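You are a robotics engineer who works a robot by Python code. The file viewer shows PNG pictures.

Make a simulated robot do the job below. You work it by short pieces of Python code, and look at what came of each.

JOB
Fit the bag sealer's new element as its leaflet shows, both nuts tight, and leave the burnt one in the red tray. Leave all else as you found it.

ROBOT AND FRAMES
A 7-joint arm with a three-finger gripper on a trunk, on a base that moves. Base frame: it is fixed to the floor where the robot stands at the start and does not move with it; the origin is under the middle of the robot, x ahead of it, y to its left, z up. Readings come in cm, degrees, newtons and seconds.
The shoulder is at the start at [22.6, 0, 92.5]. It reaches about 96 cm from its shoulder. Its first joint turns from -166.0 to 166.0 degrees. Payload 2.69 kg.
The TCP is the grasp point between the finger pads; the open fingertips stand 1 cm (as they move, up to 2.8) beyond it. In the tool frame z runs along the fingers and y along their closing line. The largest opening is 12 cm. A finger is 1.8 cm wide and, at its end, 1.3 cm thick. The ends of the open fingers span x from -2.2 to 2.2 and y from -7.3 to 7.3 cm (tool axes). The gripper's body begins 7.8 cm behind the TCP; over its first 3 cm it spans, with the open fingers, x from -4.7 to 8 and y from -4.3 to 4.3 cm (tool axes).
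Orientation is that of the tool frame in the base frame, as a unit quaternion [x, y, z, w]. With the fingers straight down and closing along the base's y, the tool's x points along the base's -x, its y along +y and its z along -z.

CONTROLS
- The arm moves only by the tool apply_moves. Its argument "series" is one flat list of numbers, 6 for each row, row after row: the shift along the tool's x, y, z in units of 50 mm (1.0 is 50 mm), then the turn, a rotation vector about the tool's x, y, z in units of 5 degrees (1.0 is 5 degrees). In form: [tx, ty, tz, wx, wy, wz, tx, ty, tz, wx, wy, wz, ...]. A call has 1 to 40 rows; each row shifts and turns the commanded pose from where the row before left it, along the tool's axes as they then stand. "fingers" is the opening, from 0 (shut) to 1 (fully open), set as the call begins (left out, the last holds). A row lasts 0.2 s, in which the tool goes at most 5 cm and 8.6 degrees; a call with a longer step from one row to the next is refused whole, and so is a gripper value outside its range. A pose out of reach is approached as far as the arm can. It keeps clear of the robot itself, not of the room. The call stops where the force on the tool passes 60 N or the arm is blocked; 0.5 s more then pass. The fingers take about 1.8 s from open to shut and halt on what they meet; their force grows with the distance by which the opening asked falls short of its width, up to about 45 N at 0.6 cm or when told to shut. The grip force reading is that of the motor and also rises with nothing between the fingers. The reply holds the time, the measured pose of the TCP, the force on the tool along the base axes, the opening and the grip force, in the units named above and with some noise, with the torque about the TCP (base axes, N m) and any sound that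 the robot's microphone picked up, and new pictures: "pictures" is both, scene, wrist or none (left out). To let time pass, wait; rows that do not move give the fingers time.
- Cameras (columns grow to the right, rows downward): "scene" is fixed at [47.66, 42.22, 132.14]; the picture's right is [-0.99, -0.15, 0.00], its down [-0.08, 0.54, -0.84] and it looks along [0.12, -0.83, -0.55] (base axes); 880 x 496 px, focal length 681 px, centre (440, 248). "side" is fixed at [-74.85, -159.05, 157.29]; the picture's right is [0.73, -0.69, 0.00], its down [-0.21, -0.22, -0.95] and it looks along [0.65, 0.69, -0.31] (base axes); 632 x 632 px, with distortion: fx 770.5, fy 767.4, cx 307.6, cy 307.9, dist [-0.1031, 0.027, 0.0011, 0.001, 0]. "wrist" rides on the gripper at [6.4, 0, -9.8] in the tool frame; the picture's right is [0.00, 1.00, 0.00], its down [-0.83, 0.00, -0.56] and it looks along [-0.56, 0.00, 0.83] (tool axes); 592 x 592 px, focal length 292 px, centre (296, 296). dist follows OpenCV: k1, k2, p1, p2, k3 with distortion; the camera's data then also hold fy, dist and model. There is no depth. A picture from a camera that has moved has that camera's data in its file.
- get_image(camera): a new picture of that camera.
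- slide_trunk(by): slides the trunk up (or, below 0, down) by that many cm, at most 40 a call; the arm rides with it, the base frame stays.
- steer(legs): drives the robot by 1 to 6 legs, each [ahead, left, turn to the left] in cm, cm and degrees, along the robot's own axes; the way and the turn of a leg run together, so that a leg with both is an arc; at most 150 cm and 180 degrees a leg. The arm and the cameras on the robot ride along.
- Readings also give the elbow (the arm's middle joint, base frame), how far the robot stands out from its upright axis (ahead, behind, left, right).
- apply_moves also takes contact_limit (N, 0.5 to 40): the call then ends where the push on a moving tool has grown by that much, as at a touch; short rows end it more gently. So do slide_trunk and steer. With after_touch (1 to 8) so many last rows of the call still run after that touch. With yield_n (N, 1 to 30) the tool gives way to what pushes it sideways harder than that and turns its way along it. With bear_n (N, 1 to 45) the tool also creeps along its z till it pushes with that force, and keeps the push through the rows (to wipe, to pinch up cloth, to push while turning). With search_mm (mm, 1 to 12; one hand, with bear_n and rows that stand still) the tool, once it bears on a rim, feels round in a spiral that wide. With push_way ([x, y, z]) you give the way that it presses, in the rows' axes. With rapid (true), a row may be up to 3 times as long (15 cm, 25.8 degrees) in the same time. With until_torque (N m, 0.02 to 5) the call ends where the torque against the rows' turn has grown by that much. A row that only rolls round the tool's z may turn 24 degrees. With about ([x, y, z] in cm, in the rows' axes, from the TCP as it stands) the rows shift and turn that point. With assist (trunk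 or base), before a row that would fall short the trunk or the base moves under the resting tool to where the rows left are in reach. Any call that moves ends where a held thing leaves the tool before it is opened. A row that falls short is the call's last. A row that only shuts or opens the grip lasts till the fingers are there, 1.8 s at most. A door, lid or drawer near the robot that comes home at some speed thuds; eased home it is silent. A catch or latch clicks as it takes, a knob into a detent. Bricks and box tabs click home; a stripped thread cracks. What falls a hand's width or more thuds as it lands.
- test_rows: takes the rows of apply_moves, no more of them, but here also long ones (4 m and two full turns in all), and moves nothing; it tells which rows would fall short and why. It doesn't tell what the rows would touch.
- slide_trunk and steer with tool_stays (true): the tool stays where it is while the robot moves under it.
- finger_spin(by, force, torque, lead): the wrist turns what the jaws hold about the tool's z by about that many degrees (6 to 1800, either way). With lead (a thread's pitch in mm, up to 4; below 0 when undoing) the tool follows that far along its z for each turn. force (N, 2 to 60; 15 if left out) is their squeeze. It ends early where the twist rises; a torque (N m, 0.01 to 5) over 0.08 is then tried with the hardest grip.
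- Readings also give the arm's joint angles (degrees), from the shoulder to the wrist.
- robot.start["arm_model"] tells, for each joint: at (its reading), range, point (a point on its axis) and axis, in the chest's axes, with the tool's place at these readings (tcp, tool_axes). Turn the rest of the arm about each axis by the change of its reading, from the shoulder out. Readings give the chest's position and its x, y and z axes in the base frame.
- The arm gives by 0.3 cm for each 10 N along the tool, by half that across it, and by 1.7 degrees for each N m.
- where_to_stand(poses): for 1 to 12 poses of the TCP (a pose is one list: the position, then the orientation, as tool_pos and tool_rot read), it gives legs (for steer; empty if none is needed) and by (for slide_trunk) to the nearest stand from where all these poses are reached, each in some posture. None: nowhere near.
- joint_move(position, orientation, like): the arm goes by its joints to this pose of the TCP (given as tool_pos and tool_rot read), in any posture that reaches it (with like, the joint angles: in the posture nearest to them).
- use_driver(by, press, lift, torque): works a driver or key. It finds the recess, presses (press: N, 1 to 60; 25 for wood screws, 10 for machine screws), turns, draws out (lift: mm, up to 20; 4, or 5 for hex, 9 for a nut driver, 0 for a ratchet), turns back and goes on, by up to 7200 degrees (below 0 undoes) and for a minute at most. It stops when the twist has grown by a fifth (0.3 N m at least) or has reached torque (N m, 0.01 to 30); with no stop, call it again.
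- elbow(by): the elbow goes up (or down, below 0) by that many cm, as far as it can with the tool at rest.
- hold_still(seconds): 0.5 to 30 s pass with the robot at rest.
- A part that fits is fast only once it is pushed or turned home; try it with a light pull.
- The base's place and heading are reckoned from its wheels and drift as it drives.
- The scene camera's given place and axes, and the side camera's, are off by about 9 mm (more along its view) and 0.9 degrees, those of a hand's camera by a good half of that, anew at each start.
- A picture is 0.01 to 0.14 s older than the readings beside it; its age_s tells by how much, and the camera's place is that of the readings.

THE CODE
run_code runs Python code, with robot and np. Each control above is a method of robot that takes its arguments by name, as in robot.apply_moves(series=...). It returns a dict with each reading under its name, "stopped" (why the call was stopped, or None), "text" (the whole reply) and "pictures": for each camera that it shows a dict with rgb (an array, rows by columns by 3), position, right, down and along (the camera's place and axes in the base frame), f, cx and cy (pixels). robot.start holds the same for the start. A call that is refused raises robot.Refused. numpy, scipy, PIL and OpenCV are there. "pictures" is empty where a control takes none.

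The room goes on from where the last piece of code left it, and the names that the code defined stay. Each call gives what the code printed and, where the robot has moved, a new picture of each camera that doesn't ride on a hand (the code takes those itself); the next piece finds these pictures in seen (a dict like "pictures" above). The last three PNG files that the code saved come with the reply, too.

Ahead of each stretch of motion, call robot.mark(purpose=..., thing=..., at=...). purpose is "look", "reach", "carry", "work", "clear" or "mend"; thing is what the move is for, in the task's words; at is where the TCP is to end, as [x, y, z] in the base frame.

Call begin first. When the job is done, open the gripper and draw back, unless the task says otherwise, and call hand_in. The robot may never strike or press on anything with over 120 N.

Request:
begin()

```text
The code runs in /workdir/runs/start0.
time_s: 0.0
tool_pos: [44.51, -25.31, 98.96]
tool_rot: [0.0, 1.0, 0.0, 0.0]
force: [0.6, 0.5, -0.2]
torque: [0.0, 0.02, 0.02]
grip_width: 12.01
finger_force: 0.1
joint angles: [-12.9, 108.4, 51.4, 114.3, 54.4, 114.2, 64.3]
elbow: [55.79, 4.67, 105.88]
trunk travel left (down, up): [-50.2, 11.1]
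robot x, y, heading: [0.13, 0.17, -0.1]
stands out: [63.3, 30.6, 30.6, 33.5]
chest position: [12.6, -0.12, 92.53]
chest axes: [[1.0, 0.0, 0.0], [0.0, 1.0, 0.0], [0.0, 0.0, 1.0]]
at 0 s; pictures: scene, side
```

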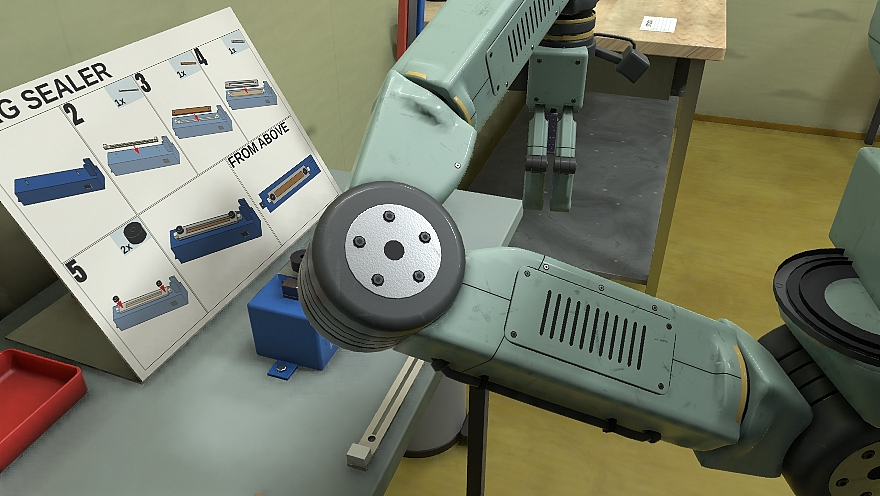

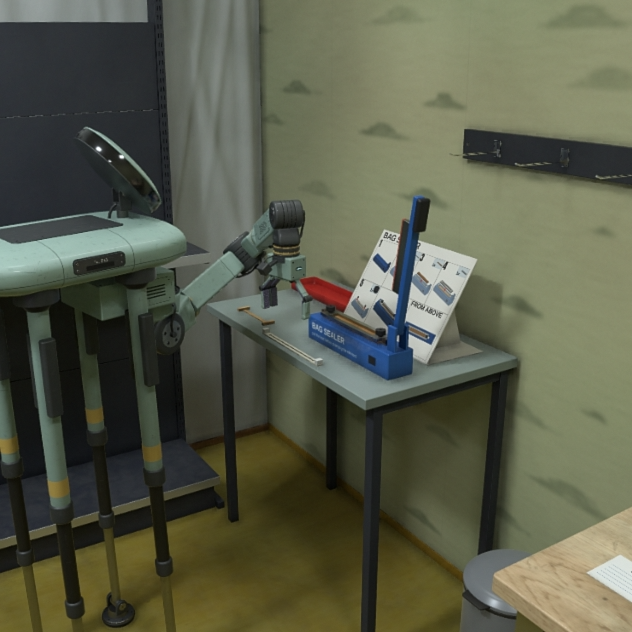

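```python
from PIL import Image
import cv2, json
print(robot.start.keys())
print(robot.start['arm_model'])
def save(rgb,name,box=None,sc=1):
    im=Image.fromarray(np.asarray(rgb).astype(np.uint8))
    if box: im=im.crop(box)
    if sc!=1: im=im.resize((int(im.width*sc),int(im.height*sc)),Image.LANCZOS)
    im.save(name)
P=robot.start['pictures']
print(P.keys())
for k in P: print(k,{a:b for a,b in P[k].items() if a!='rgb'})
save(P['scene']['rgb'],'a.png',(0,0,360,400),3)
save(P['side']['rgb'],'b.png',(200,180,520,420),4)
w=robot.get_image(camera='wrist')
print(w['text'])
save(w['pictures']['wrist']['rgb'],'c.png',None,1.5)
```

```text
dict_keys(['stopped', 'text', 'time_s', 'tool_pos', 'tool_rot', 'force', 'torque', 'grip_width', 'finger_force', 'joint angles', 'elbow', 'trunk travel left (down, up)', 'robot x, y, heading', 'stands out', 'chest position', 'chest axes', 'pictures', 'arm_model'])
{'at': [-12.87, 108.36, 51.4, 114.25, 54.42, 114.23, 64.26], 'range': [[-164.0, 164.0], [-66.0, 124.0], [-147.0, 147.0], [2.0, 147.0], [-164.0, 164.0], [-115.0, 115.0], [-172.0, 172.0]], 'point': [[10.0, 0.0, 10.0], [10.0, 0.0, 0.0], [19.99, 2.28, 3.4], [43.25, 4.77, 13.43], [41.64, -5.18, 20.03], [31.94, -25.29, 30.08], [31.94, -25.29, 23.08]], 'axis': [[0.0, 0.0, -1.0], [0.2228, -0.9749, 0.0], [0.9253, 0.2115, 0.3149], [0.379, -0.5534, -0.7418], [-0.396, -0.8214, 0.4105], [0.9008, -0.4343, -0.0002], [-0.0002, 0.0, -1.0]], 'slides': [False, False, False, False, False, False, False], 'tcp': [31.94, -25.29, 6.54], 'tool_axes': [[-1.0, 0.0, 0.0002], [0.0, 1.0, 0.0], [-0.0002, 0.0, -1.0]]}
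dict_keys(['scene', 'wrist', 'side'])
scene {'position': array([ 47.66,  42.22, 132.14]), 'right': array([-0.9893, -0.146 ,  0.    ]), 'down': array([-0.0802,  0.5436, -0.8355]), 'along': array([ 0.122 , -0.8266, -0.5495]), 'f': 681.4, 'cx': 440.0, 'cy': 248.0, 'age_s': 0.114}
wrist {'position': array([ 38.07, -25.19, 108.88]), 'right': array([-5.4e-03,  1.0e+00,  4.0e-04]), 'down': array([0.8314, 0.0042, 0.5557]), 'along': array([ 0.5557,  0.0034, -0.8314]), 'f': 291.9, 'cx': 296.0, 'cy': 296.0, 'age_s': 0.124}
side {'position': array([ -74.85, -159.05,  157.29]), 'right': array([ 0.7269, -0.6868,  0.    ]), 'down': array([-0.2106, -0.2229, -0.9518]), 'along': array([ 0.6537,  0.6919, -0.3066]), 'f': 770.5, 'cx': 307.6, 'cy': 307.9, 'fy': 767.4, 'dist': array([-0.1031,  0.027 ,  0.0011,  0.001 ,  0.    ]), 'model': 'radial', 'age_s': 0.116}
taken
at 0 s; pictures: a.png, b.png, c.png
```

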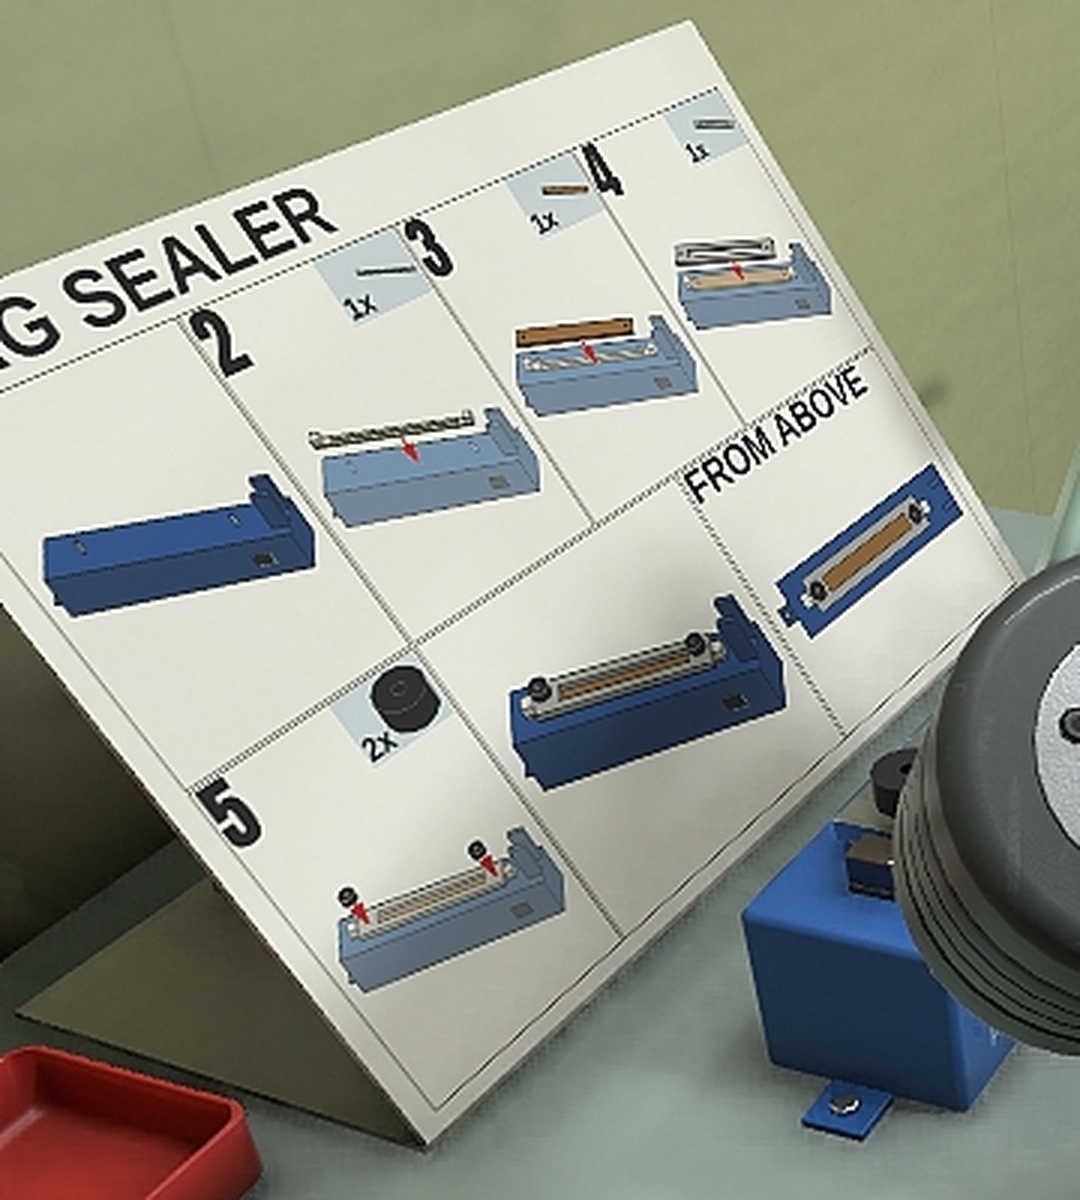

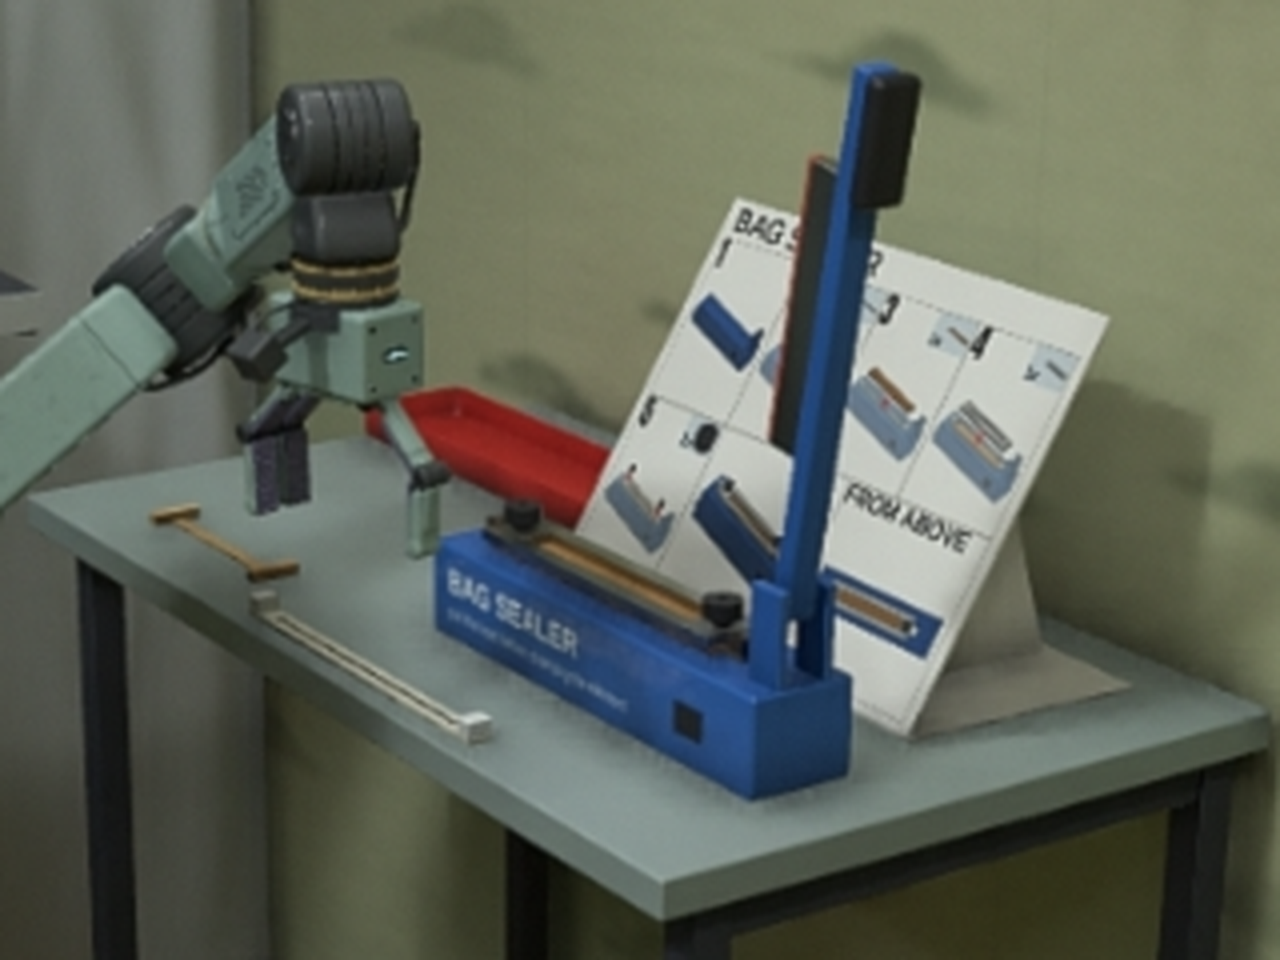

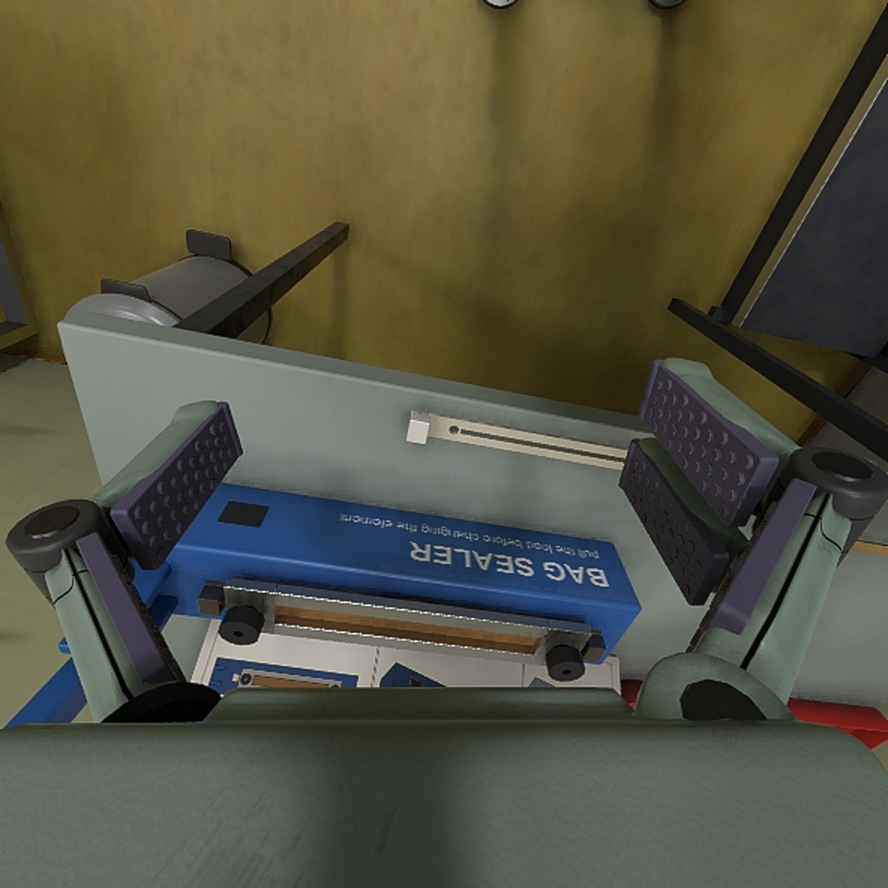

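```python
W0=w['pictures']['wrist']
im=np.rot90(W0['rgb'],2)
save(im,'a.png',(140,110,500,340),4)
save(P['scene']['rgb'],'b.png',(200,230,480,496),4)
save(P['side']['rgb'],'c.png',(220,280,340,380),10)
```

```text
at 0 s; pictures: a.png, b.png, c.png
```

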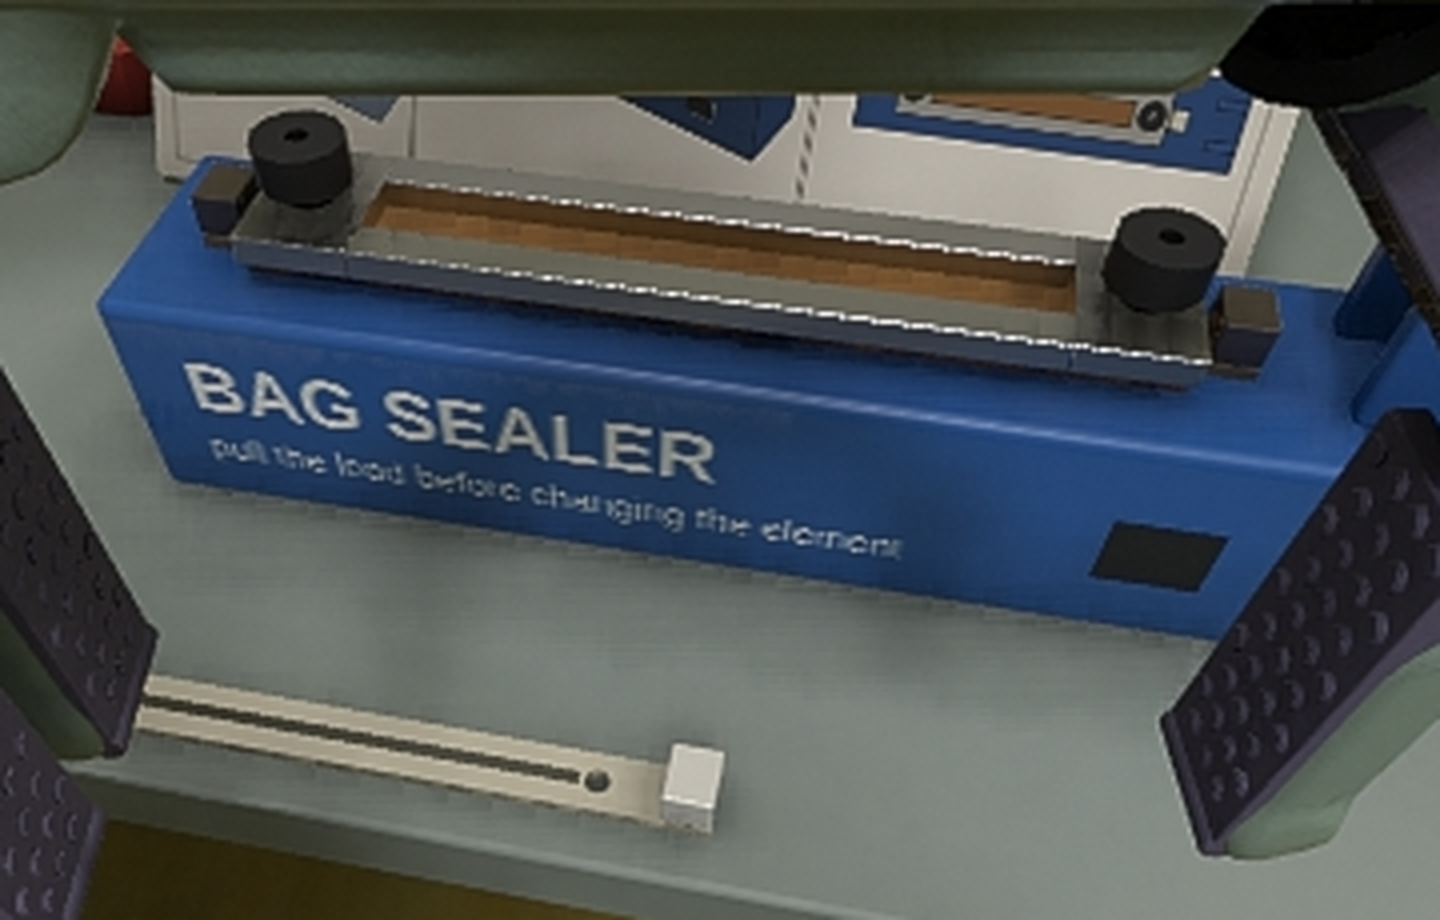

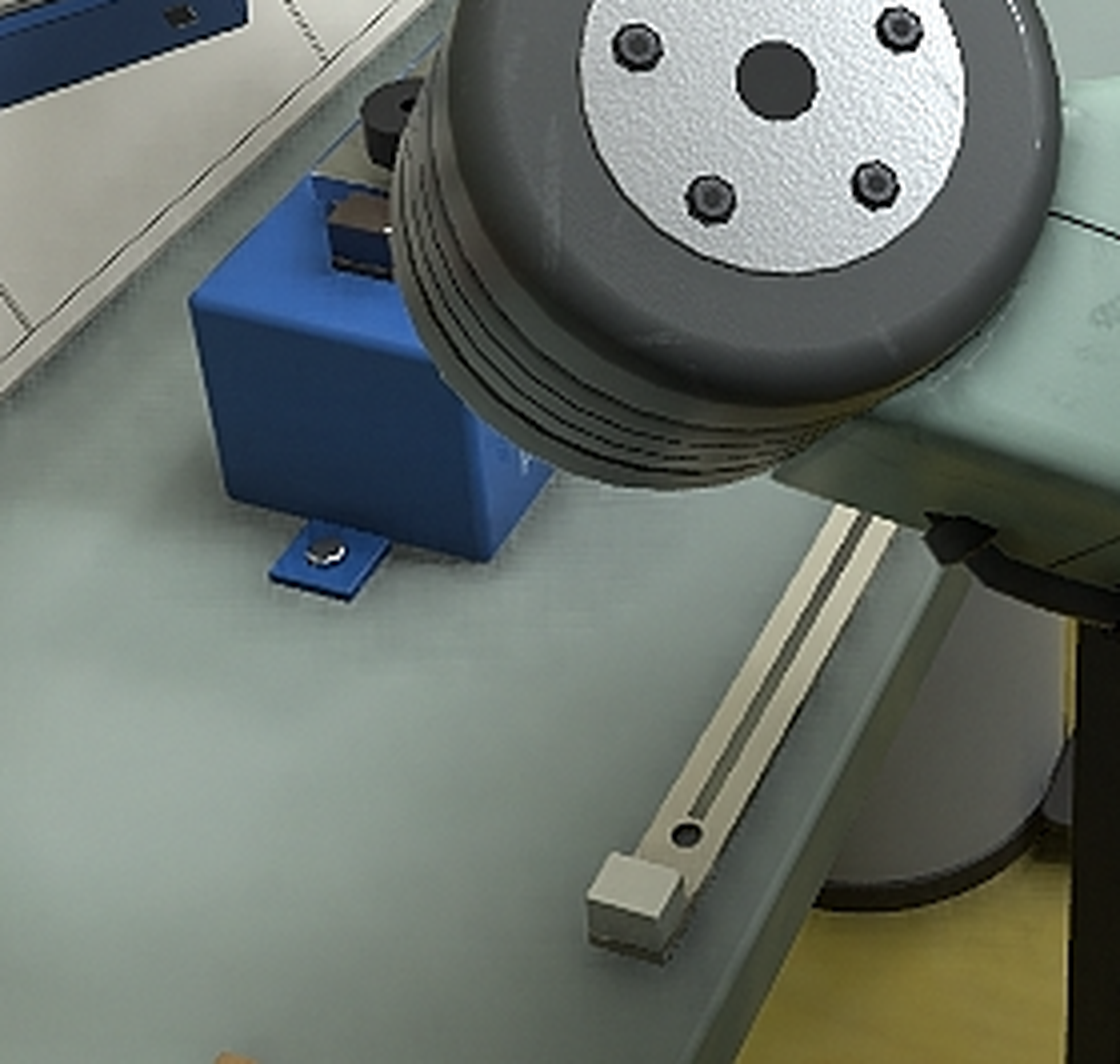

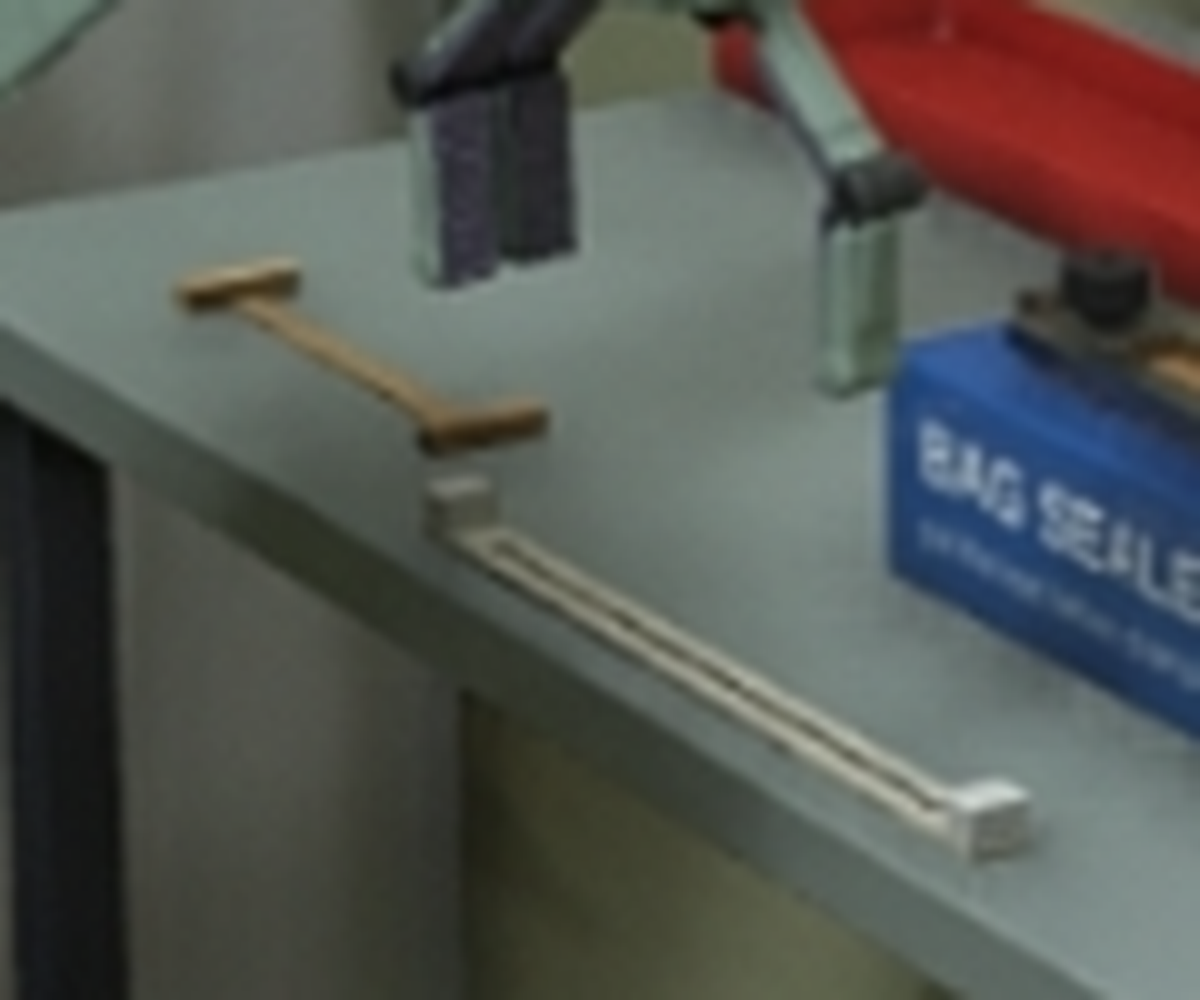

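```python
from scipy.spatial.transform import Rotation as Rot
from scipy.optimize import least_squares
np.set_printoptions(precision=3,suppress=True)
def ray(c,uv):
    u,v=uv
    if 'dist' in c and c['dist'] is not None:
        K=np.array([[c['f'],0,c['cx']],[0,c['fy'],c['cy']],[0,0,1]])
        x,y=cv2.undistortPoints(np.array([[[u,v]]],float),K,np.array(c['dist']))[0,0]
    else:
        x,y=(u-c['cx'])/c['f'],(v-c['cy'])/c['f']
    d=np.array(c['right'])*x+np.array(c['down'])*y+np.array(c['along'])
    return np.array(c['position'],float),d/np.linalg.norm(d)
def proj(c,p):
    q=np.array(p,float)-c['position']
    x,y,z=q@c['right'],q@c['down'],q@c['along']
    if 'dist' in c and c['dist'] is not None:
        K=np.array([[c['f'],0,c['cx']],[0,c['fy'],c['cy']],[0,0,1]])
        return cv2.projectPoints(np.array([[x,y,z]]),np.zeros(3),np.zeros(3),K,np.array(c['dist']))[0][0,0]
    return np.array([c['cx']+c['f']*x/z,c['cy']+c['f']*y/z])
def tri(obs):
    A=np.zeros((3,3));b=np.zeros(3);rs=[ray(c,uv) for c,uv in obs]
    for o,d in rs:
        M=np.eye(3)-np.outer(d,d);A+=M;b+=M@o
    p=np.linalg.solve(A,b)
    return p,[round(float(np.linalg.norm(np.cross(p-o,d))),2) for o,d in rs]
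def onz(c,uv,z):
    o,d=ray(c,uv);return o+d*(z-o[2])/d[2]
S0=P['scene'];D0=P['side']
wc=lambda x,y:(592-140-x/4,592-110-y/4)
dc=lambda x,y:(200+x/4,180+y/4)
sc_=lambda x,y:(200+x/4,230+y/4)
d2=lambda x,y:(220+x/10,280+y/10)
print('nutA',tri([(W0,wc(296,134)),(D0,dc(521,506)),(S0,sc_(411,104))]), tri([(W0,wc(296,134)),(S0,sc_(411,104))]))
print('nutB',tri([(W0,wc(1171,237)),(D0,dc(722,598))]))
print('corner bottom',tri([(W0,wc(175,480)),(D0,dc(436,630)),(S0,sc_(487,562))]),tri([(W0,wc(175,480)),(S0,sc_(487,562))]))
print('corner top back',tri([(W0,wc(205,157)),(S0,sc_(190,298))]))
print('corner top',tri([(W0,wc(100,303)),(D0,dc(436,540))]))
print('el R',tri([(W0,wc(695,777)),(D0,d2(988,797))]))
print('el L',tri([(S0,sc_(634,887)),(D0,d2(460,487))]))
print('table corner',tri([(W0,(58/1.5,322/1.5)),(D0,dc(664,882)),(S0,(522,200))]))
```

```text
nutA (array([ 70.511, -15.217,  91.524]), [0.69, 0.66, 0.39]) (array([ 71.061, -15.709,  91.002]), [0.16, 0.16])
nutB (array([ 64.329, -38.391,  92.287]), [0.23, 0.23])
corner bottom (array([67.744, -9.193, 81.206]), [0.68, 0.61, 0.31]) (array([68.111, -9.548, 80.508]), [0.16, 0.16])
corner top back (array([ 76.013, -11.038,  87.479]), [0.14, 0.14])
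corner top (array([ 65.526, -10.91 ,  89.363]), [0.13, 0.13])
el R (array([ 53.891, -26.917,  83.795]), [0.05, 0.05])
el L (array([61.024,  2.423, 83.02 ]), [0.08, 0.08])
table corner (array([ 47.832, -49.278,  81.504]), [0.71, 0.24, 0.75])
at 0 s; pictures: none, as the robot has not moved
```

```python
AM=robot.start['arm_model']
chest=np.array(robot.start['chest position'])
def fk(q,chest=chest,all_=False):
    R=np.eye(3);t=np.zeros(3);pts=[]
    for i in range(7):
        a=np.array(AM['axis'][i]);a=a/np.linalg.norm(a);p=np.array(AM['point'][i])
        pts.append(R@p+t+chest)
        Ri=Rot.from_rotvec(a*np.radians(q[i]-AM['at'][i])).as_matrix()
        t=R@(p-Ri@p)+t;R=R@Ri
    pos=R@np.array(AM['tcp'])+t+chest;RR=R@np.array(AM['tool_axes']).T
    return (pos,RR,pts) if all_ else (pos,RR)
def Rdown(h):
    # h: heading of tool x in base (deg)
    c,s=np.cos(np.radians(h)),np.sin(np.radians(h))
    x=np.array([c,s,0]);z=np.array([0,0,-1.]);return np.c_[x,np.cross(z,x),z]
rng=np.array(AM['range'])
def ik(p,R,q0,chest=chest):
    q=np.array(q0,float)
    p0,R0=fk(q,chest);rv=Rot.from_matrix(R@R0.T).as_rotvec()
    for s in np.linspace(0,1,12)[1:]:
        pt=p0+(np.array(p)-p0)*s;Rt=Rot.from_rotvec(rv*s).as_matrix()@R0
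        qq=np.clip(q,rng[:,0]+1e-3,rng[:,1]-1e-3)
        def res(x):
            a,B=fk(x,chest);return np.r_[a-pt,Rot.from_matrix(B@Rt.T).as_rotvec()*57,(x-qq)*0.01]
        r=least_squares(res,qq,bounds=(rng[:,0],rng[:,1]));q=r.x
    return q,np.linalg.norm(r.fun[:6])
q0=robot.start['joint angles']
for nm,p in [('A',[71,-15.5,92]),('B',[65,-39,92]),('mid',[68,-27,92]),('el',[58,-12,84]),('rest',[66,15,84])]:
    for h in [75,120,165,210,255,300,345]:
        q,e=ik(p,Rdown(h),q0);print(nm,h,q.round(0),round(e,2),fk(q,all_=True)[2][3].round(0))
zt=80.6
print('table corners',onz(D0,dc(664,882),81.5),onz(D0,dc(27,497),81.5),onz(D0,dc(1270,705),81.5))
print('rest',[onz(D0,d2(*a),82.5) for a in [(180,285),(298,262),(420,432),(545,405)]],onz(S0,sc_(230,1055),81.6))
print('tray',[onz(S0,a,83.6) for a in [(82,368),(10,349),(0,440)]],[onz(D0,dc(*a),84.5) for a in [(368,410),(462,390),(605,445)]])
print('leaflet',onz(S0,(142,383),zt),onz(S0,(4,338),zt),onz(D0,dc(912,738),81.5))
print('leaflet top right',tri([(S0,(230,7)),(D0,dc(1110,318))]))
# lever in the sealer's mid-plane
A_=np.array([70.5,-15.2,91.5]);B_=np.array([64.3,-38.4,92.3]);u=A_-B_;u[2]=0;u/=np.linalg.norm(u);n=np.array([u[1],-u[0],0])
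def onplane(c,uv,p0,nn):
    o,d=ray(c,uv);return o+d*((p0-o)@nn)/(d@nn)
for nm,a,off in [('pad bottom',(772,440),-1),('pad top',(810,157),-1),('lever top',(856,66),-1.2),('lever low',(783,580),-1.2),('cheek',(752,583),-2.5),('nutB',(722,598),0),('nutA',(521,506),0)]:
    p=onplane(D0,dc(*a),B_+n*off,n);print(nm,p,round((p-B_)@u,1))
```

```text
A 75 [-23.  94.  58. 121.  71. 115. 172.] 21.53 [57. 11. 97.]
A 120 [-27.  99.  65.  91.  80. 115. 172.] 0.17 [ 55.  13. 100.]
A 165 [-27. 100.  65.  90.  79. 115. 127.] 0.0 [ 55.  13. 100.]
A 210 [-28. 100.  66.  90.  78. 114.  83.] 0.0 [ 55.  13. 100.]
A 255 [-29. 105.  70.  90.  74. 109.  39.] 0.0 [ 54.  14. 103.]
A 300 [-32. 112.  77.  90.  67. 102.  -4.] 0.0 [ 53.  14. 107.]
A 345 [-33. 121.  85.  90.  59.  94. -45.] 0.0 [ 50.  14. 111.]
B 75 [  3.  95.  63. 100.  81. 115. 172.] 14.47 [58. -5. 98.]
B 120 [  6. 102.  69.  73.  84. 113. 158.] 0.0 [ 57.  -7. 101.]
B 165 [  5. 103.  71.  73.  83. 112. 113.] 0.0 [ 57.  -7. 102.]
B 210 [  4. 106.  75.  73.  78. 108.  69.] 0.0 [ 57.  -6. 104.]
B 255 [  3. 111.  81.  73.  72. 104.  25.] 0.0 [ 56.  -5. 106.]
B 300 [  2. 117.  89.  73.  65.  99. -18.] 0.0 [ 55.  -5. 109.]
B 345 [  3. 123.  97.  73.  57.  93. -60.] 0.0 [ 53.  -5. 112.]
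mid 75 [-11.  95.  60. 112.  75. 115. 172.] 16.89 [58.  4. 97.]
mid 120 [-12. 100.  66.  86.  81. 114. 162.] 0.0 [ 58.   4. 100.]
mid 165 [-12. 101.  67.  86.  80. 114. 117.] 0.0 [ 58.   4. 101.]
mid 210 [-13. 103.  69.  86.  78. 111.  73.] 0.0 [ 57.   5. 102.]
mid 255 [-15. 109.  75.  86.  72. 105.  30.] 0.0 [ 56.   5. 105.]
mid 300 [-17. 116.  82.  86.  65.  99. -13.] 0.0 [ 54.   6. 109.]
mid 345 [-17. 124.  91.  86.  56.  92. -54.] 0.0 [ 52.   5. 113.]
el 75 [-30.  86.  59. 135.  71. 115. 172.] 11.43 [55. 15. 92.]
el 120 [-39.  86.  62. 124.  77. 115. 153.] 0.0 [53. 20. 92.]
el 165 [-39.  86.  62. 124.  77. 115. 108.] 0.0 [53. 20. 92.]
el 210 [-41.  89.  65. 124.  76. 111.  64.] 0.0 [52. 21. 94.]
el 255 [-44.  99.  70. 124.  71. 102.  22.] 0.0 [50. 22. 99.]
el 300 [-48. 109.  75. 124.  66.  91. -18.] 0.0 [ 48.  23. 105.]
el 345 [-51. 122.  81. 124.  58.  80. -57.] 0.0 [ 44.  21. 112.]
rest 75 [-49.  87.  54. 147.  62. 115. 172.] 31.95 [49. 25. 93.]
rest 120 [-64.  87.  63. 124.  78. 115. 172.] 14.03 [41. 31. 92.]
rest 165 [-70.  88.  65. 107.  85. 114. 157.] 0.0 [38. 33. 93.]
rest 210 [-70.  88.  66. 107.  84. 114. 112.] 0.0 [38. 33. 93.]
rest 255 [-70.  89.  66. 107.  84. 113.  67.] 0.0 [38. 33. 93.]
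rest 300 [-71.  91.  68. 107.  82. 111.  22.] 0.0 [37. 33. 94.]
rest 345 [-74. 100.  75. 107.  76. 101. -21.] 0.0 [ 36.  33. 100.]
table corners [ 48.001 -48.888  81.5  ] [65.505 37.436 81.5  ] [ 98.609 -57.973  81.5  ]
rest [array([68.191, 24.395, 82.5  ]), array([72.428, 23.688, 82.5  ]), array([64.461,  8.209, 82.5  ]), array([68.822,  7.542, 82.5  ])] [68.928  7.088 81.6  ]
tray [array([91.393, -3.36 , 83.6  ]), array([100.603,  -4.918,  83.6  ]), array([93.312,  6.405, 83.6  ])] [array([96.073, 29.666, 84.5  ]), array([106.391,  28.74 ,  84.5  ]), array([103.208,   8.408,  84.5  ])]
leaflet [86.495 -4.997 80.6  ] [105.805  -9.439  80.6  ] [ 76.346 -44.879  81.5  ]
leaflet top right (array([ 90.148, -48.727, 108.331]), [0.09, 0.09])
pad bottom [ 61.663 -44.394 104.78 ] -6.5
pad top [ 60.93  -47.135 122.58 ] -9.3
lever top [ 59.61  -51.303 128.553] -13.7
lever low [ 60.966 -46.228  96.487] -8.4
cheek [ 60.066 -44.56   96.089] -7.0
nutB [ 64.252 -38.581  92.572] -0.2
nutA [ 70.785 -14.134  91.558] 25.1
at 0 s; pictures: none, as the robot has not moved
```

```python
print(w.keys())
ims=[]
for i in range(5):
    r=robot.get_image(camera='wrist');c=r['pictures']['wrist'];ims.append(c['rgb'].astype(float))
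    print(c['position'],c['right'],c['along'],c['age_s'])
print(np.std(ims,0).mean())
Wm=np.mean(ims,0)
save(Wm,'a.png',(0,220,296,500),4)
save(Wm,'b.png',(370,220,592,500),4)
save(S0['rgb'],'c.png',(380,0,680,230),4)
```

```text
dict_keys(['stopped', 'text', 'taken', 'pictures'])
[ 38.07 -25.19 108.88] [-0.005  1.     0.   ] [ 0.556  0.003 -0.831] 0.124
[ 38.07 -25.19 108.88] [-0.005  1.     0.   ] [ 0.556  0.003 -0.831] 0.124
[ 38.07 -25.19 108.88] [-0.005  1.     0.   ] [ 0.556  0.003 -0.831] 0.124
[ 38.07 -25.19 108.88] [-0.005  1.     0.   ] [ 0.556  0.003 -0.831] 0.124
[ 38.07 -25.19 108.88] [-0.005  1.     0.   ] [ 0.556  0.003 -0.831] 0.124
2.5787885610950516
at 0 s; pictures: a.png, b.png, c.png
```

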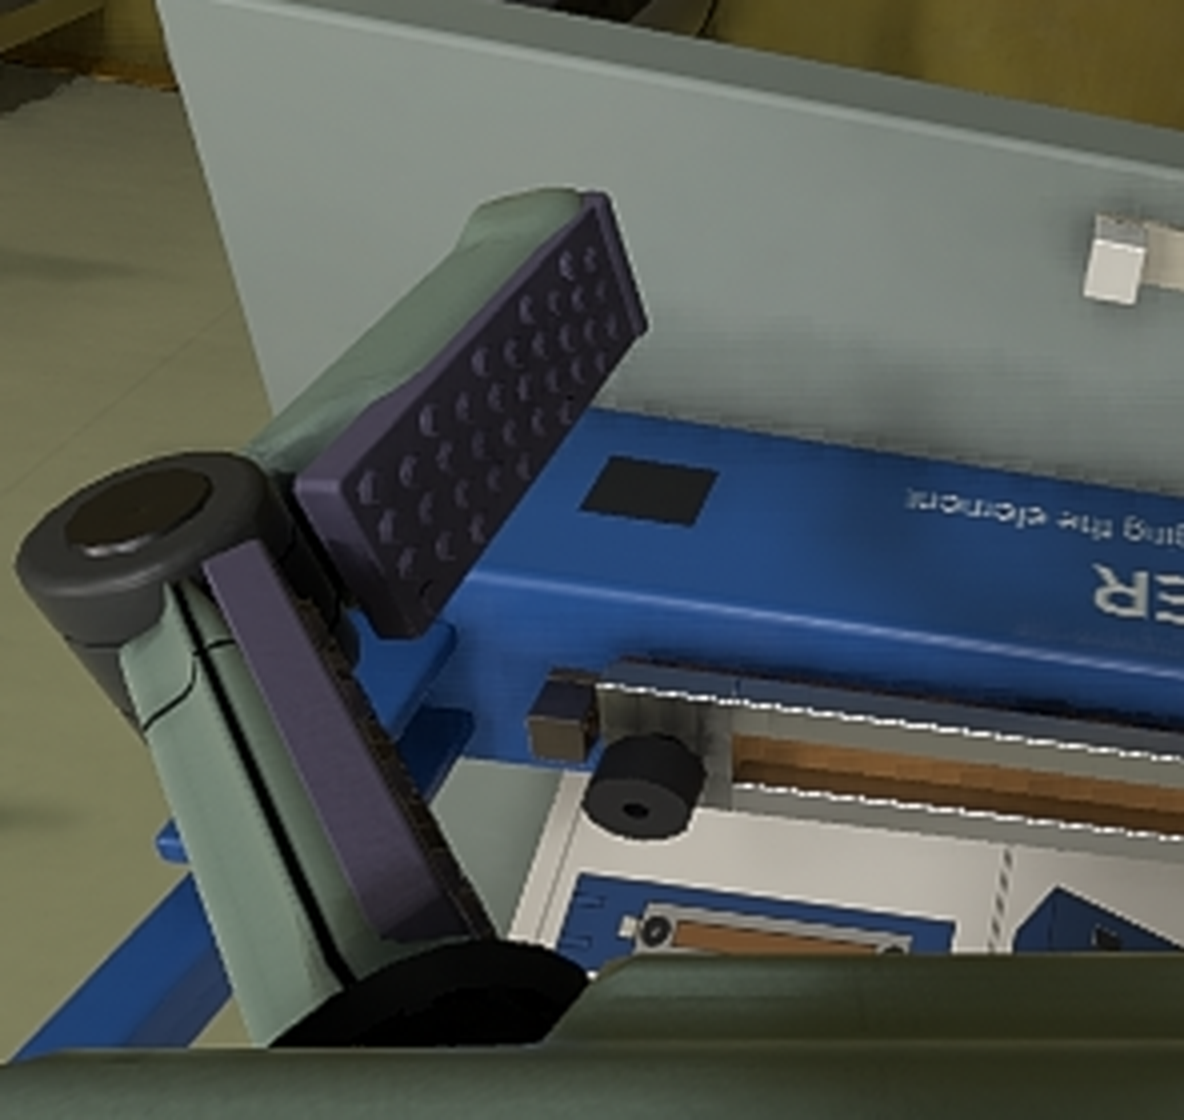

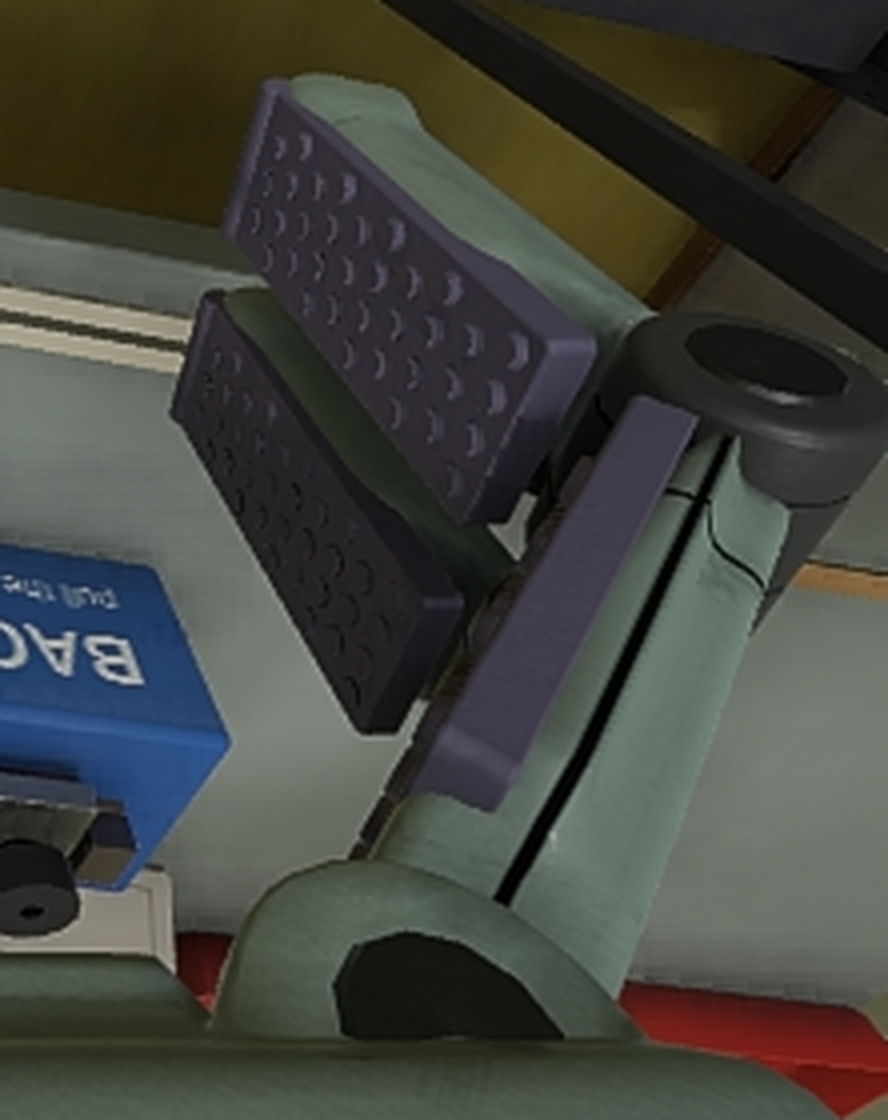

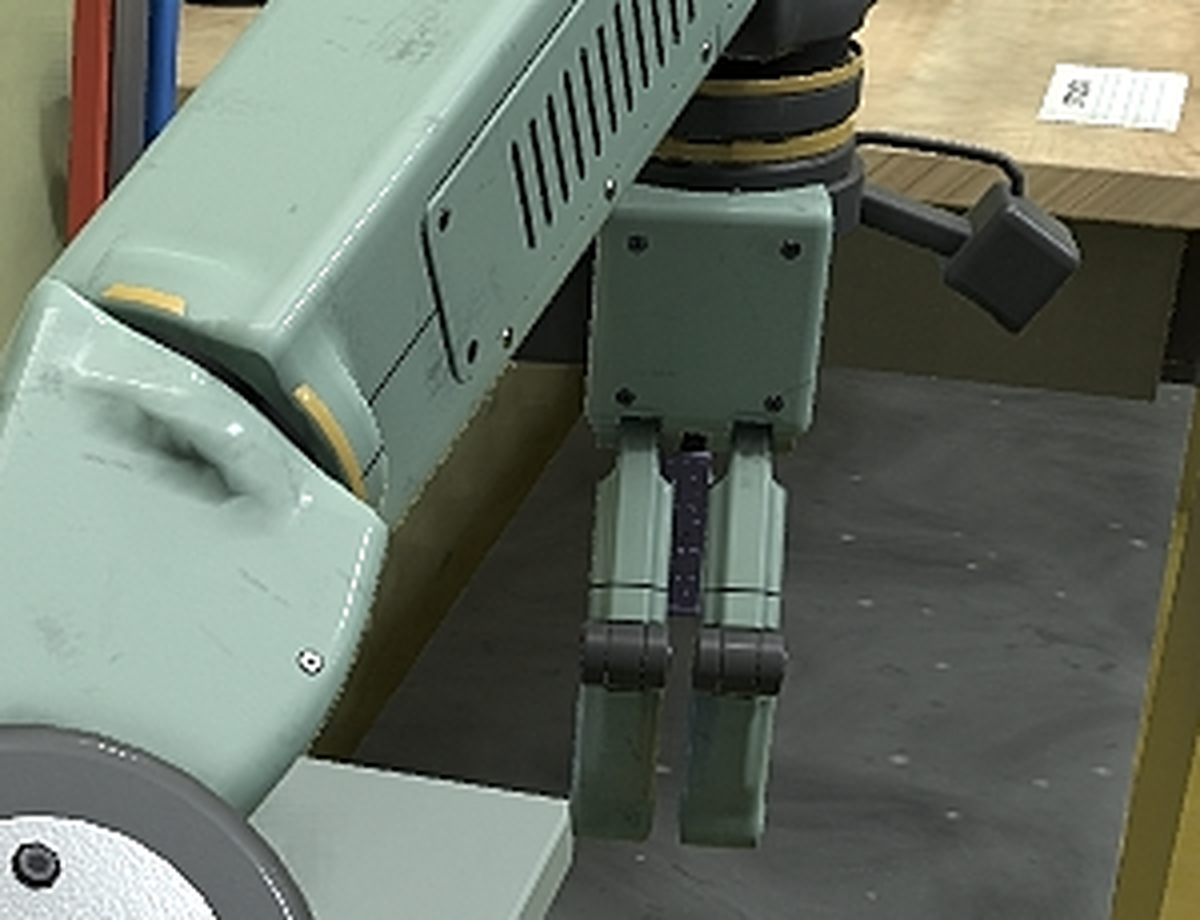

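```python
ch2=chest+[0,0,10]
def ik2(p,R,q0,j2,ch):
    def res(x):
        a,B=fk(x,ch);return np.r_[a-p,Rot.from_matrix(B@R.T).as_rotvec()*57,(x[1]-j2)*0.1]
    r=least_squares(res,np.clip(q0,rng[:,0]+.01,rng[:,1]-.01),bounds=(rng[:,0],rng[:,1]));return r.x,np.linalg.norm(r.fun[:6])
def segd(a,b,c,d):
    s=np.linspace(0,1,60)[:,None];X=a+(b-a)*s;Y=c+(d-c)*s
    return np.linalg.norm(X[:,None]-Y[None],axis=2).min()
for nm,p,h,j7 in [('Aabove',[69,-15.5,101],180,100),('A',[71,-15.5,92],180,100),('A',[71,-15.5,92],255,30),('B',[65,-39,92],165,100),('B',[65,-39,92],75,-160),('mid',[68,-27,92],255,20),('mid',[68,-27,92],75,-160),('el',[58,-12,84],75,-160),('rest',[68,15,85],75,-110)]:
  for j2 in (112,120):
    q,e=ik2(np.array(p),Rdown(h),np.array([-20,j2,80,90,55,90,j7.]+[]) if False else np.array([-20,j2,80,90,55,90,j7],float),j2,ch2)
    pts=fk(q,ch2,True)[2]
    cl=[round(min(segd(pts[1],pts[3],S0['position'],np.array(s)),segd(pts[3],pts[5],S0['position'],np.array(s))),1) for s in ([71,-15.5,89],[65,-39,89])]
    print(nm,h,q.round(0),round(e,2),pts[3].round(0),cl)
```

```text
Traceback (most recent call last):
  File "code6", line 12
    q,e=ik2(np.array(p),Rdown(h),np.array([-20,j2,80,90,55,90,j7.]+[]) if False else np.array([-20,j2,80,90,55,90,j7],float),j2,ch2)
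                                                                 ^
SyntaxError: invalid syntax
at 0 s; pictures: none, as the robot has not moved
```

```python
ch2=chest+[0,0,10]
def ik2(p,R,q0,j2,ch):
    def res(x):
        a,B=fk(x,ch);return np.r_[a-p,Rot.from_matrix(B@R.T).as_rotvec()*57,(x[1]-j2)*0.1]
    r=least_squares(res,np.clip(q0,rng[:,0]+.01,rng[:,1]-.01),bounds=(rng[:,0],rng[:,1]));return r.x,np.linalg.norm(r.fun[:6])
def segd(a,b,c,d):
    s=np.linspace(0,1,60)[:,None];X=a+(b-a)*s;Y=c+(d-c)*s
    return np.linalg.norm(X[:,None]-Y[None],axis=2).min()
for nm,p,h,j7 in [('Aabove',[69,-15.5,101],180,100),('A',[71,-15.5,92],180,100),('A',[71,-15.5,92],255,30),('B',[65,-39,92],165,100),('B',[65,-39,92],75,-160),('mid',[68,-27,92],255,20),('mid',[68,-27,92],75,-160),('el',[58,-12,84],75,-160),('rest',[68,15,85],75,-110)]:
  for j2 in (112,120):
    q,e=ik2(np.array(p),Rdown(h),np.array([-20,j2,80,90,55,90,j7],float),j2,ch2)
    pts=fk(q,ch2,True)[2]
    cl=[round(min(segd(pts[1],pts[3],S0['position'],np.array(s)),segd(pts[3],pts[5],S0['position'],np.array(s))),1) for s in ([71,-15.5,89],[65,-39,89])]
    print(nm,h,q.round(0),round(e,2),pts[3].round(0),cl)
```

```text
Aabove 180 [-34. 112.  77.  96.  66. 100. 114.] 0.0 [ 52.  15. 117.] [np.float64(6.5), np.float64(0.9)]
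Aabove 180 [-35. 120.  83.  96.  59.  93. 117.] 0.0 [ 50.  15. 121.] [np.float64(9.9), np.float64(4.4)]
A 180 [-34. 112.  90.  98.  68.  87. 116.] 0.0 [ 52.  15. 116.] [np.float64(6.0), np.float64(0.4)]
A 180 [-33. 120.  97.  98.  61.  80. 119.] 0.0 [ 51.  14. 120.] [np.float64(9.5), np.float64(3.6)]
A 255 [-34. 112.  90.  98.  68.  87.  41.] 0.0 [ 52.  15. 116.] [np.float64(6.0), np.float64(0.4)]
A 255 [-33. 120.  97.  98.  61.  80.  44.] 0.0 [ 51.  14. 120.] [np.float64(9.5), np.float64(3.6)]
B 165 [  1. 112.  96.  82.  67.  88. 114.] 0.0 [ 56.  -4. 116.] [np.float64(15.8), np.float64(6.9)]
B 165 [  2. 120. 106.  82.  58.  80. 118.] 0.0 [ 54.  -5. 120.] [np.float64(19.7), np.float64(10.9)]
B 75 [   1.  112.   96.   82.   67.   88. -156.] 0.0 [ 56.  -4. 116.] [np.float64(15.8), np.float64(6.9)]
B 75 [   2.  120.  106.   82.   58.   80. -152.] 0.0 [ 54.  -5. 120.] [np.float64(19.7), np.float64(10.9)]
mid 255 [-18. 112.  91.  94.  68.  87.  30.] 0.0 [ 55.   7. 116.] [np.float64(9.2), np.float64(2.1)]
mid 255 [-17. 120.  99.  94.  60.  80.  34.] 0.0 [ 54.   6. 120.] [np.float64(13.2), np.float64(6.3)]
mid 75 [ -18.  112.   91.   94.   68.   87. -150.] 0.0 [ 55.   7. 116.] [np.float64(9.2), np.float64(2.1)]
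mid 75 [ -17.  120.   99.   94.   60.   80. -146.] 0.0 [ 54.   6. 120.] [np.float64(13.2), np.float64(6.3)]
el 75 [ -47.  112.   92.  128.   74.   75. -154.] 0.0 [ 48.  22. 116.] [np.float64(7.6), np.float64(2.2)]
el 75 [ -46.  120.   96.  128.   69.   67. -151.] 0.0 [ 47.  20. 120.] [np.float64(9.2), np.float64(3.4)]
rest 75 [ -72.  112.   97.  108.   71.   77. -107.] 0.0 [ 36.  31. 116.] [np.float64(3.8), np.float64(8.6)]
rest 75 [ -70.  120.  104.  108.   64.   69. -103.] 0.0 [ 36.  29. 120.] [np.float64(2.3), np.float64(6.3)]
at 0 s; pictures: none, as the robot has not moved
```

```python
LOG=[];V={}
last=robot.start
def pose(r): return np.array(r['tool_pos'],float),Rot.from_quat(r['tool_rot']).as_matrix()
def hd(R): return np.degrees(np.arctan2(R[1,0],R[0,0]))%360
def rep(r,full=False):
    global last
    last=r;LOG.append(r);p,R=pose(r)
    if full: print(r['text'])
    else:
        print('t',r['time_s'],'p',p,'h %.2f'%hd(R),'tilt',np.degrees(R[:2,2]).round(2),'F',r['force'],'T',r['torque'],'w',r['grip_width'],'ff',r['finger_force'],'stop',r['stopped'],'q',r['joint angles'])
        for k in r:
            if k not in robot.start and k!='pictures': print('   ',k,r[k])
    return r
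def snap(name,cams=('wrist','scene'),N=6):
    V[name]={'r':last}
    for cam in cams:
        L=[robot.get_image(camera=cam)['pictures'][cam] for i in range(N)]
        c=dict(L[-1]);c['rgb']=np.mean([x['rgb'].astype(float) for x in L[1:]],0);c['allpos']=np.array([x['position'] for x in L])
        V[name][cam]=c
    return V[name]
W0=dict(W0);W0['rgb']=Wm
V['0']={'r':robot.start,'wrist':W0,'scene':S0}
robot.mark(purpose='reach',thing='left nut',at=[70.5,-15.5,100])
rep(robot.slide_trunk(by=10))
snap('1')
rep(robot.joint_move(position=[70.5,-15.5,100],orientation=list(Rot.from_matrix(Rdown(255)).as_quat()),like=[-34,120,85,95,59,91,43]))
snap('2')
print(V['2']['wrist']['allpos'])
save(V['1']['wrist']['rgb'],'a.png',None,2)
save(V['2']['wrist']['rgb'],'b.png',None,2)
```

```text
t 1.8 p [ 44.65 -25.26 109.1 ] h 180.00 tilt [0. 0.] F [-0.5, -0.5, 0.5] T [0.04, 0.01, 0.01] w 12.01 ff 0.0 stop None q [-12.9, 108.5, 51.4, 114.2, 54.3, 114.2, 64.3]
t 3.4 p [ 70.49 -15.47 100.09] h 255.21 tilt [-0.02 -0.16] F [1.1, -0.4, 0.2] T [0.03, -0.02, 0.0] w 12.01 ff 0.0 stop None q [-33.8, 118.9, 85.1, 93.2, 60.8, 92.7, 43.5]
[[ 68.86 -21.6  109.81]
 [ 68.86 -21.6  109.81]
 [ 68.86 -21.6  109.81]
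 [ 68.86 -21.6  109.81]
 [ 68.86 -21.6  109.81]
 [ 68.86 -21.6  109.81]]
at 3 s; pictures: scene, side, a.png, b.png
```

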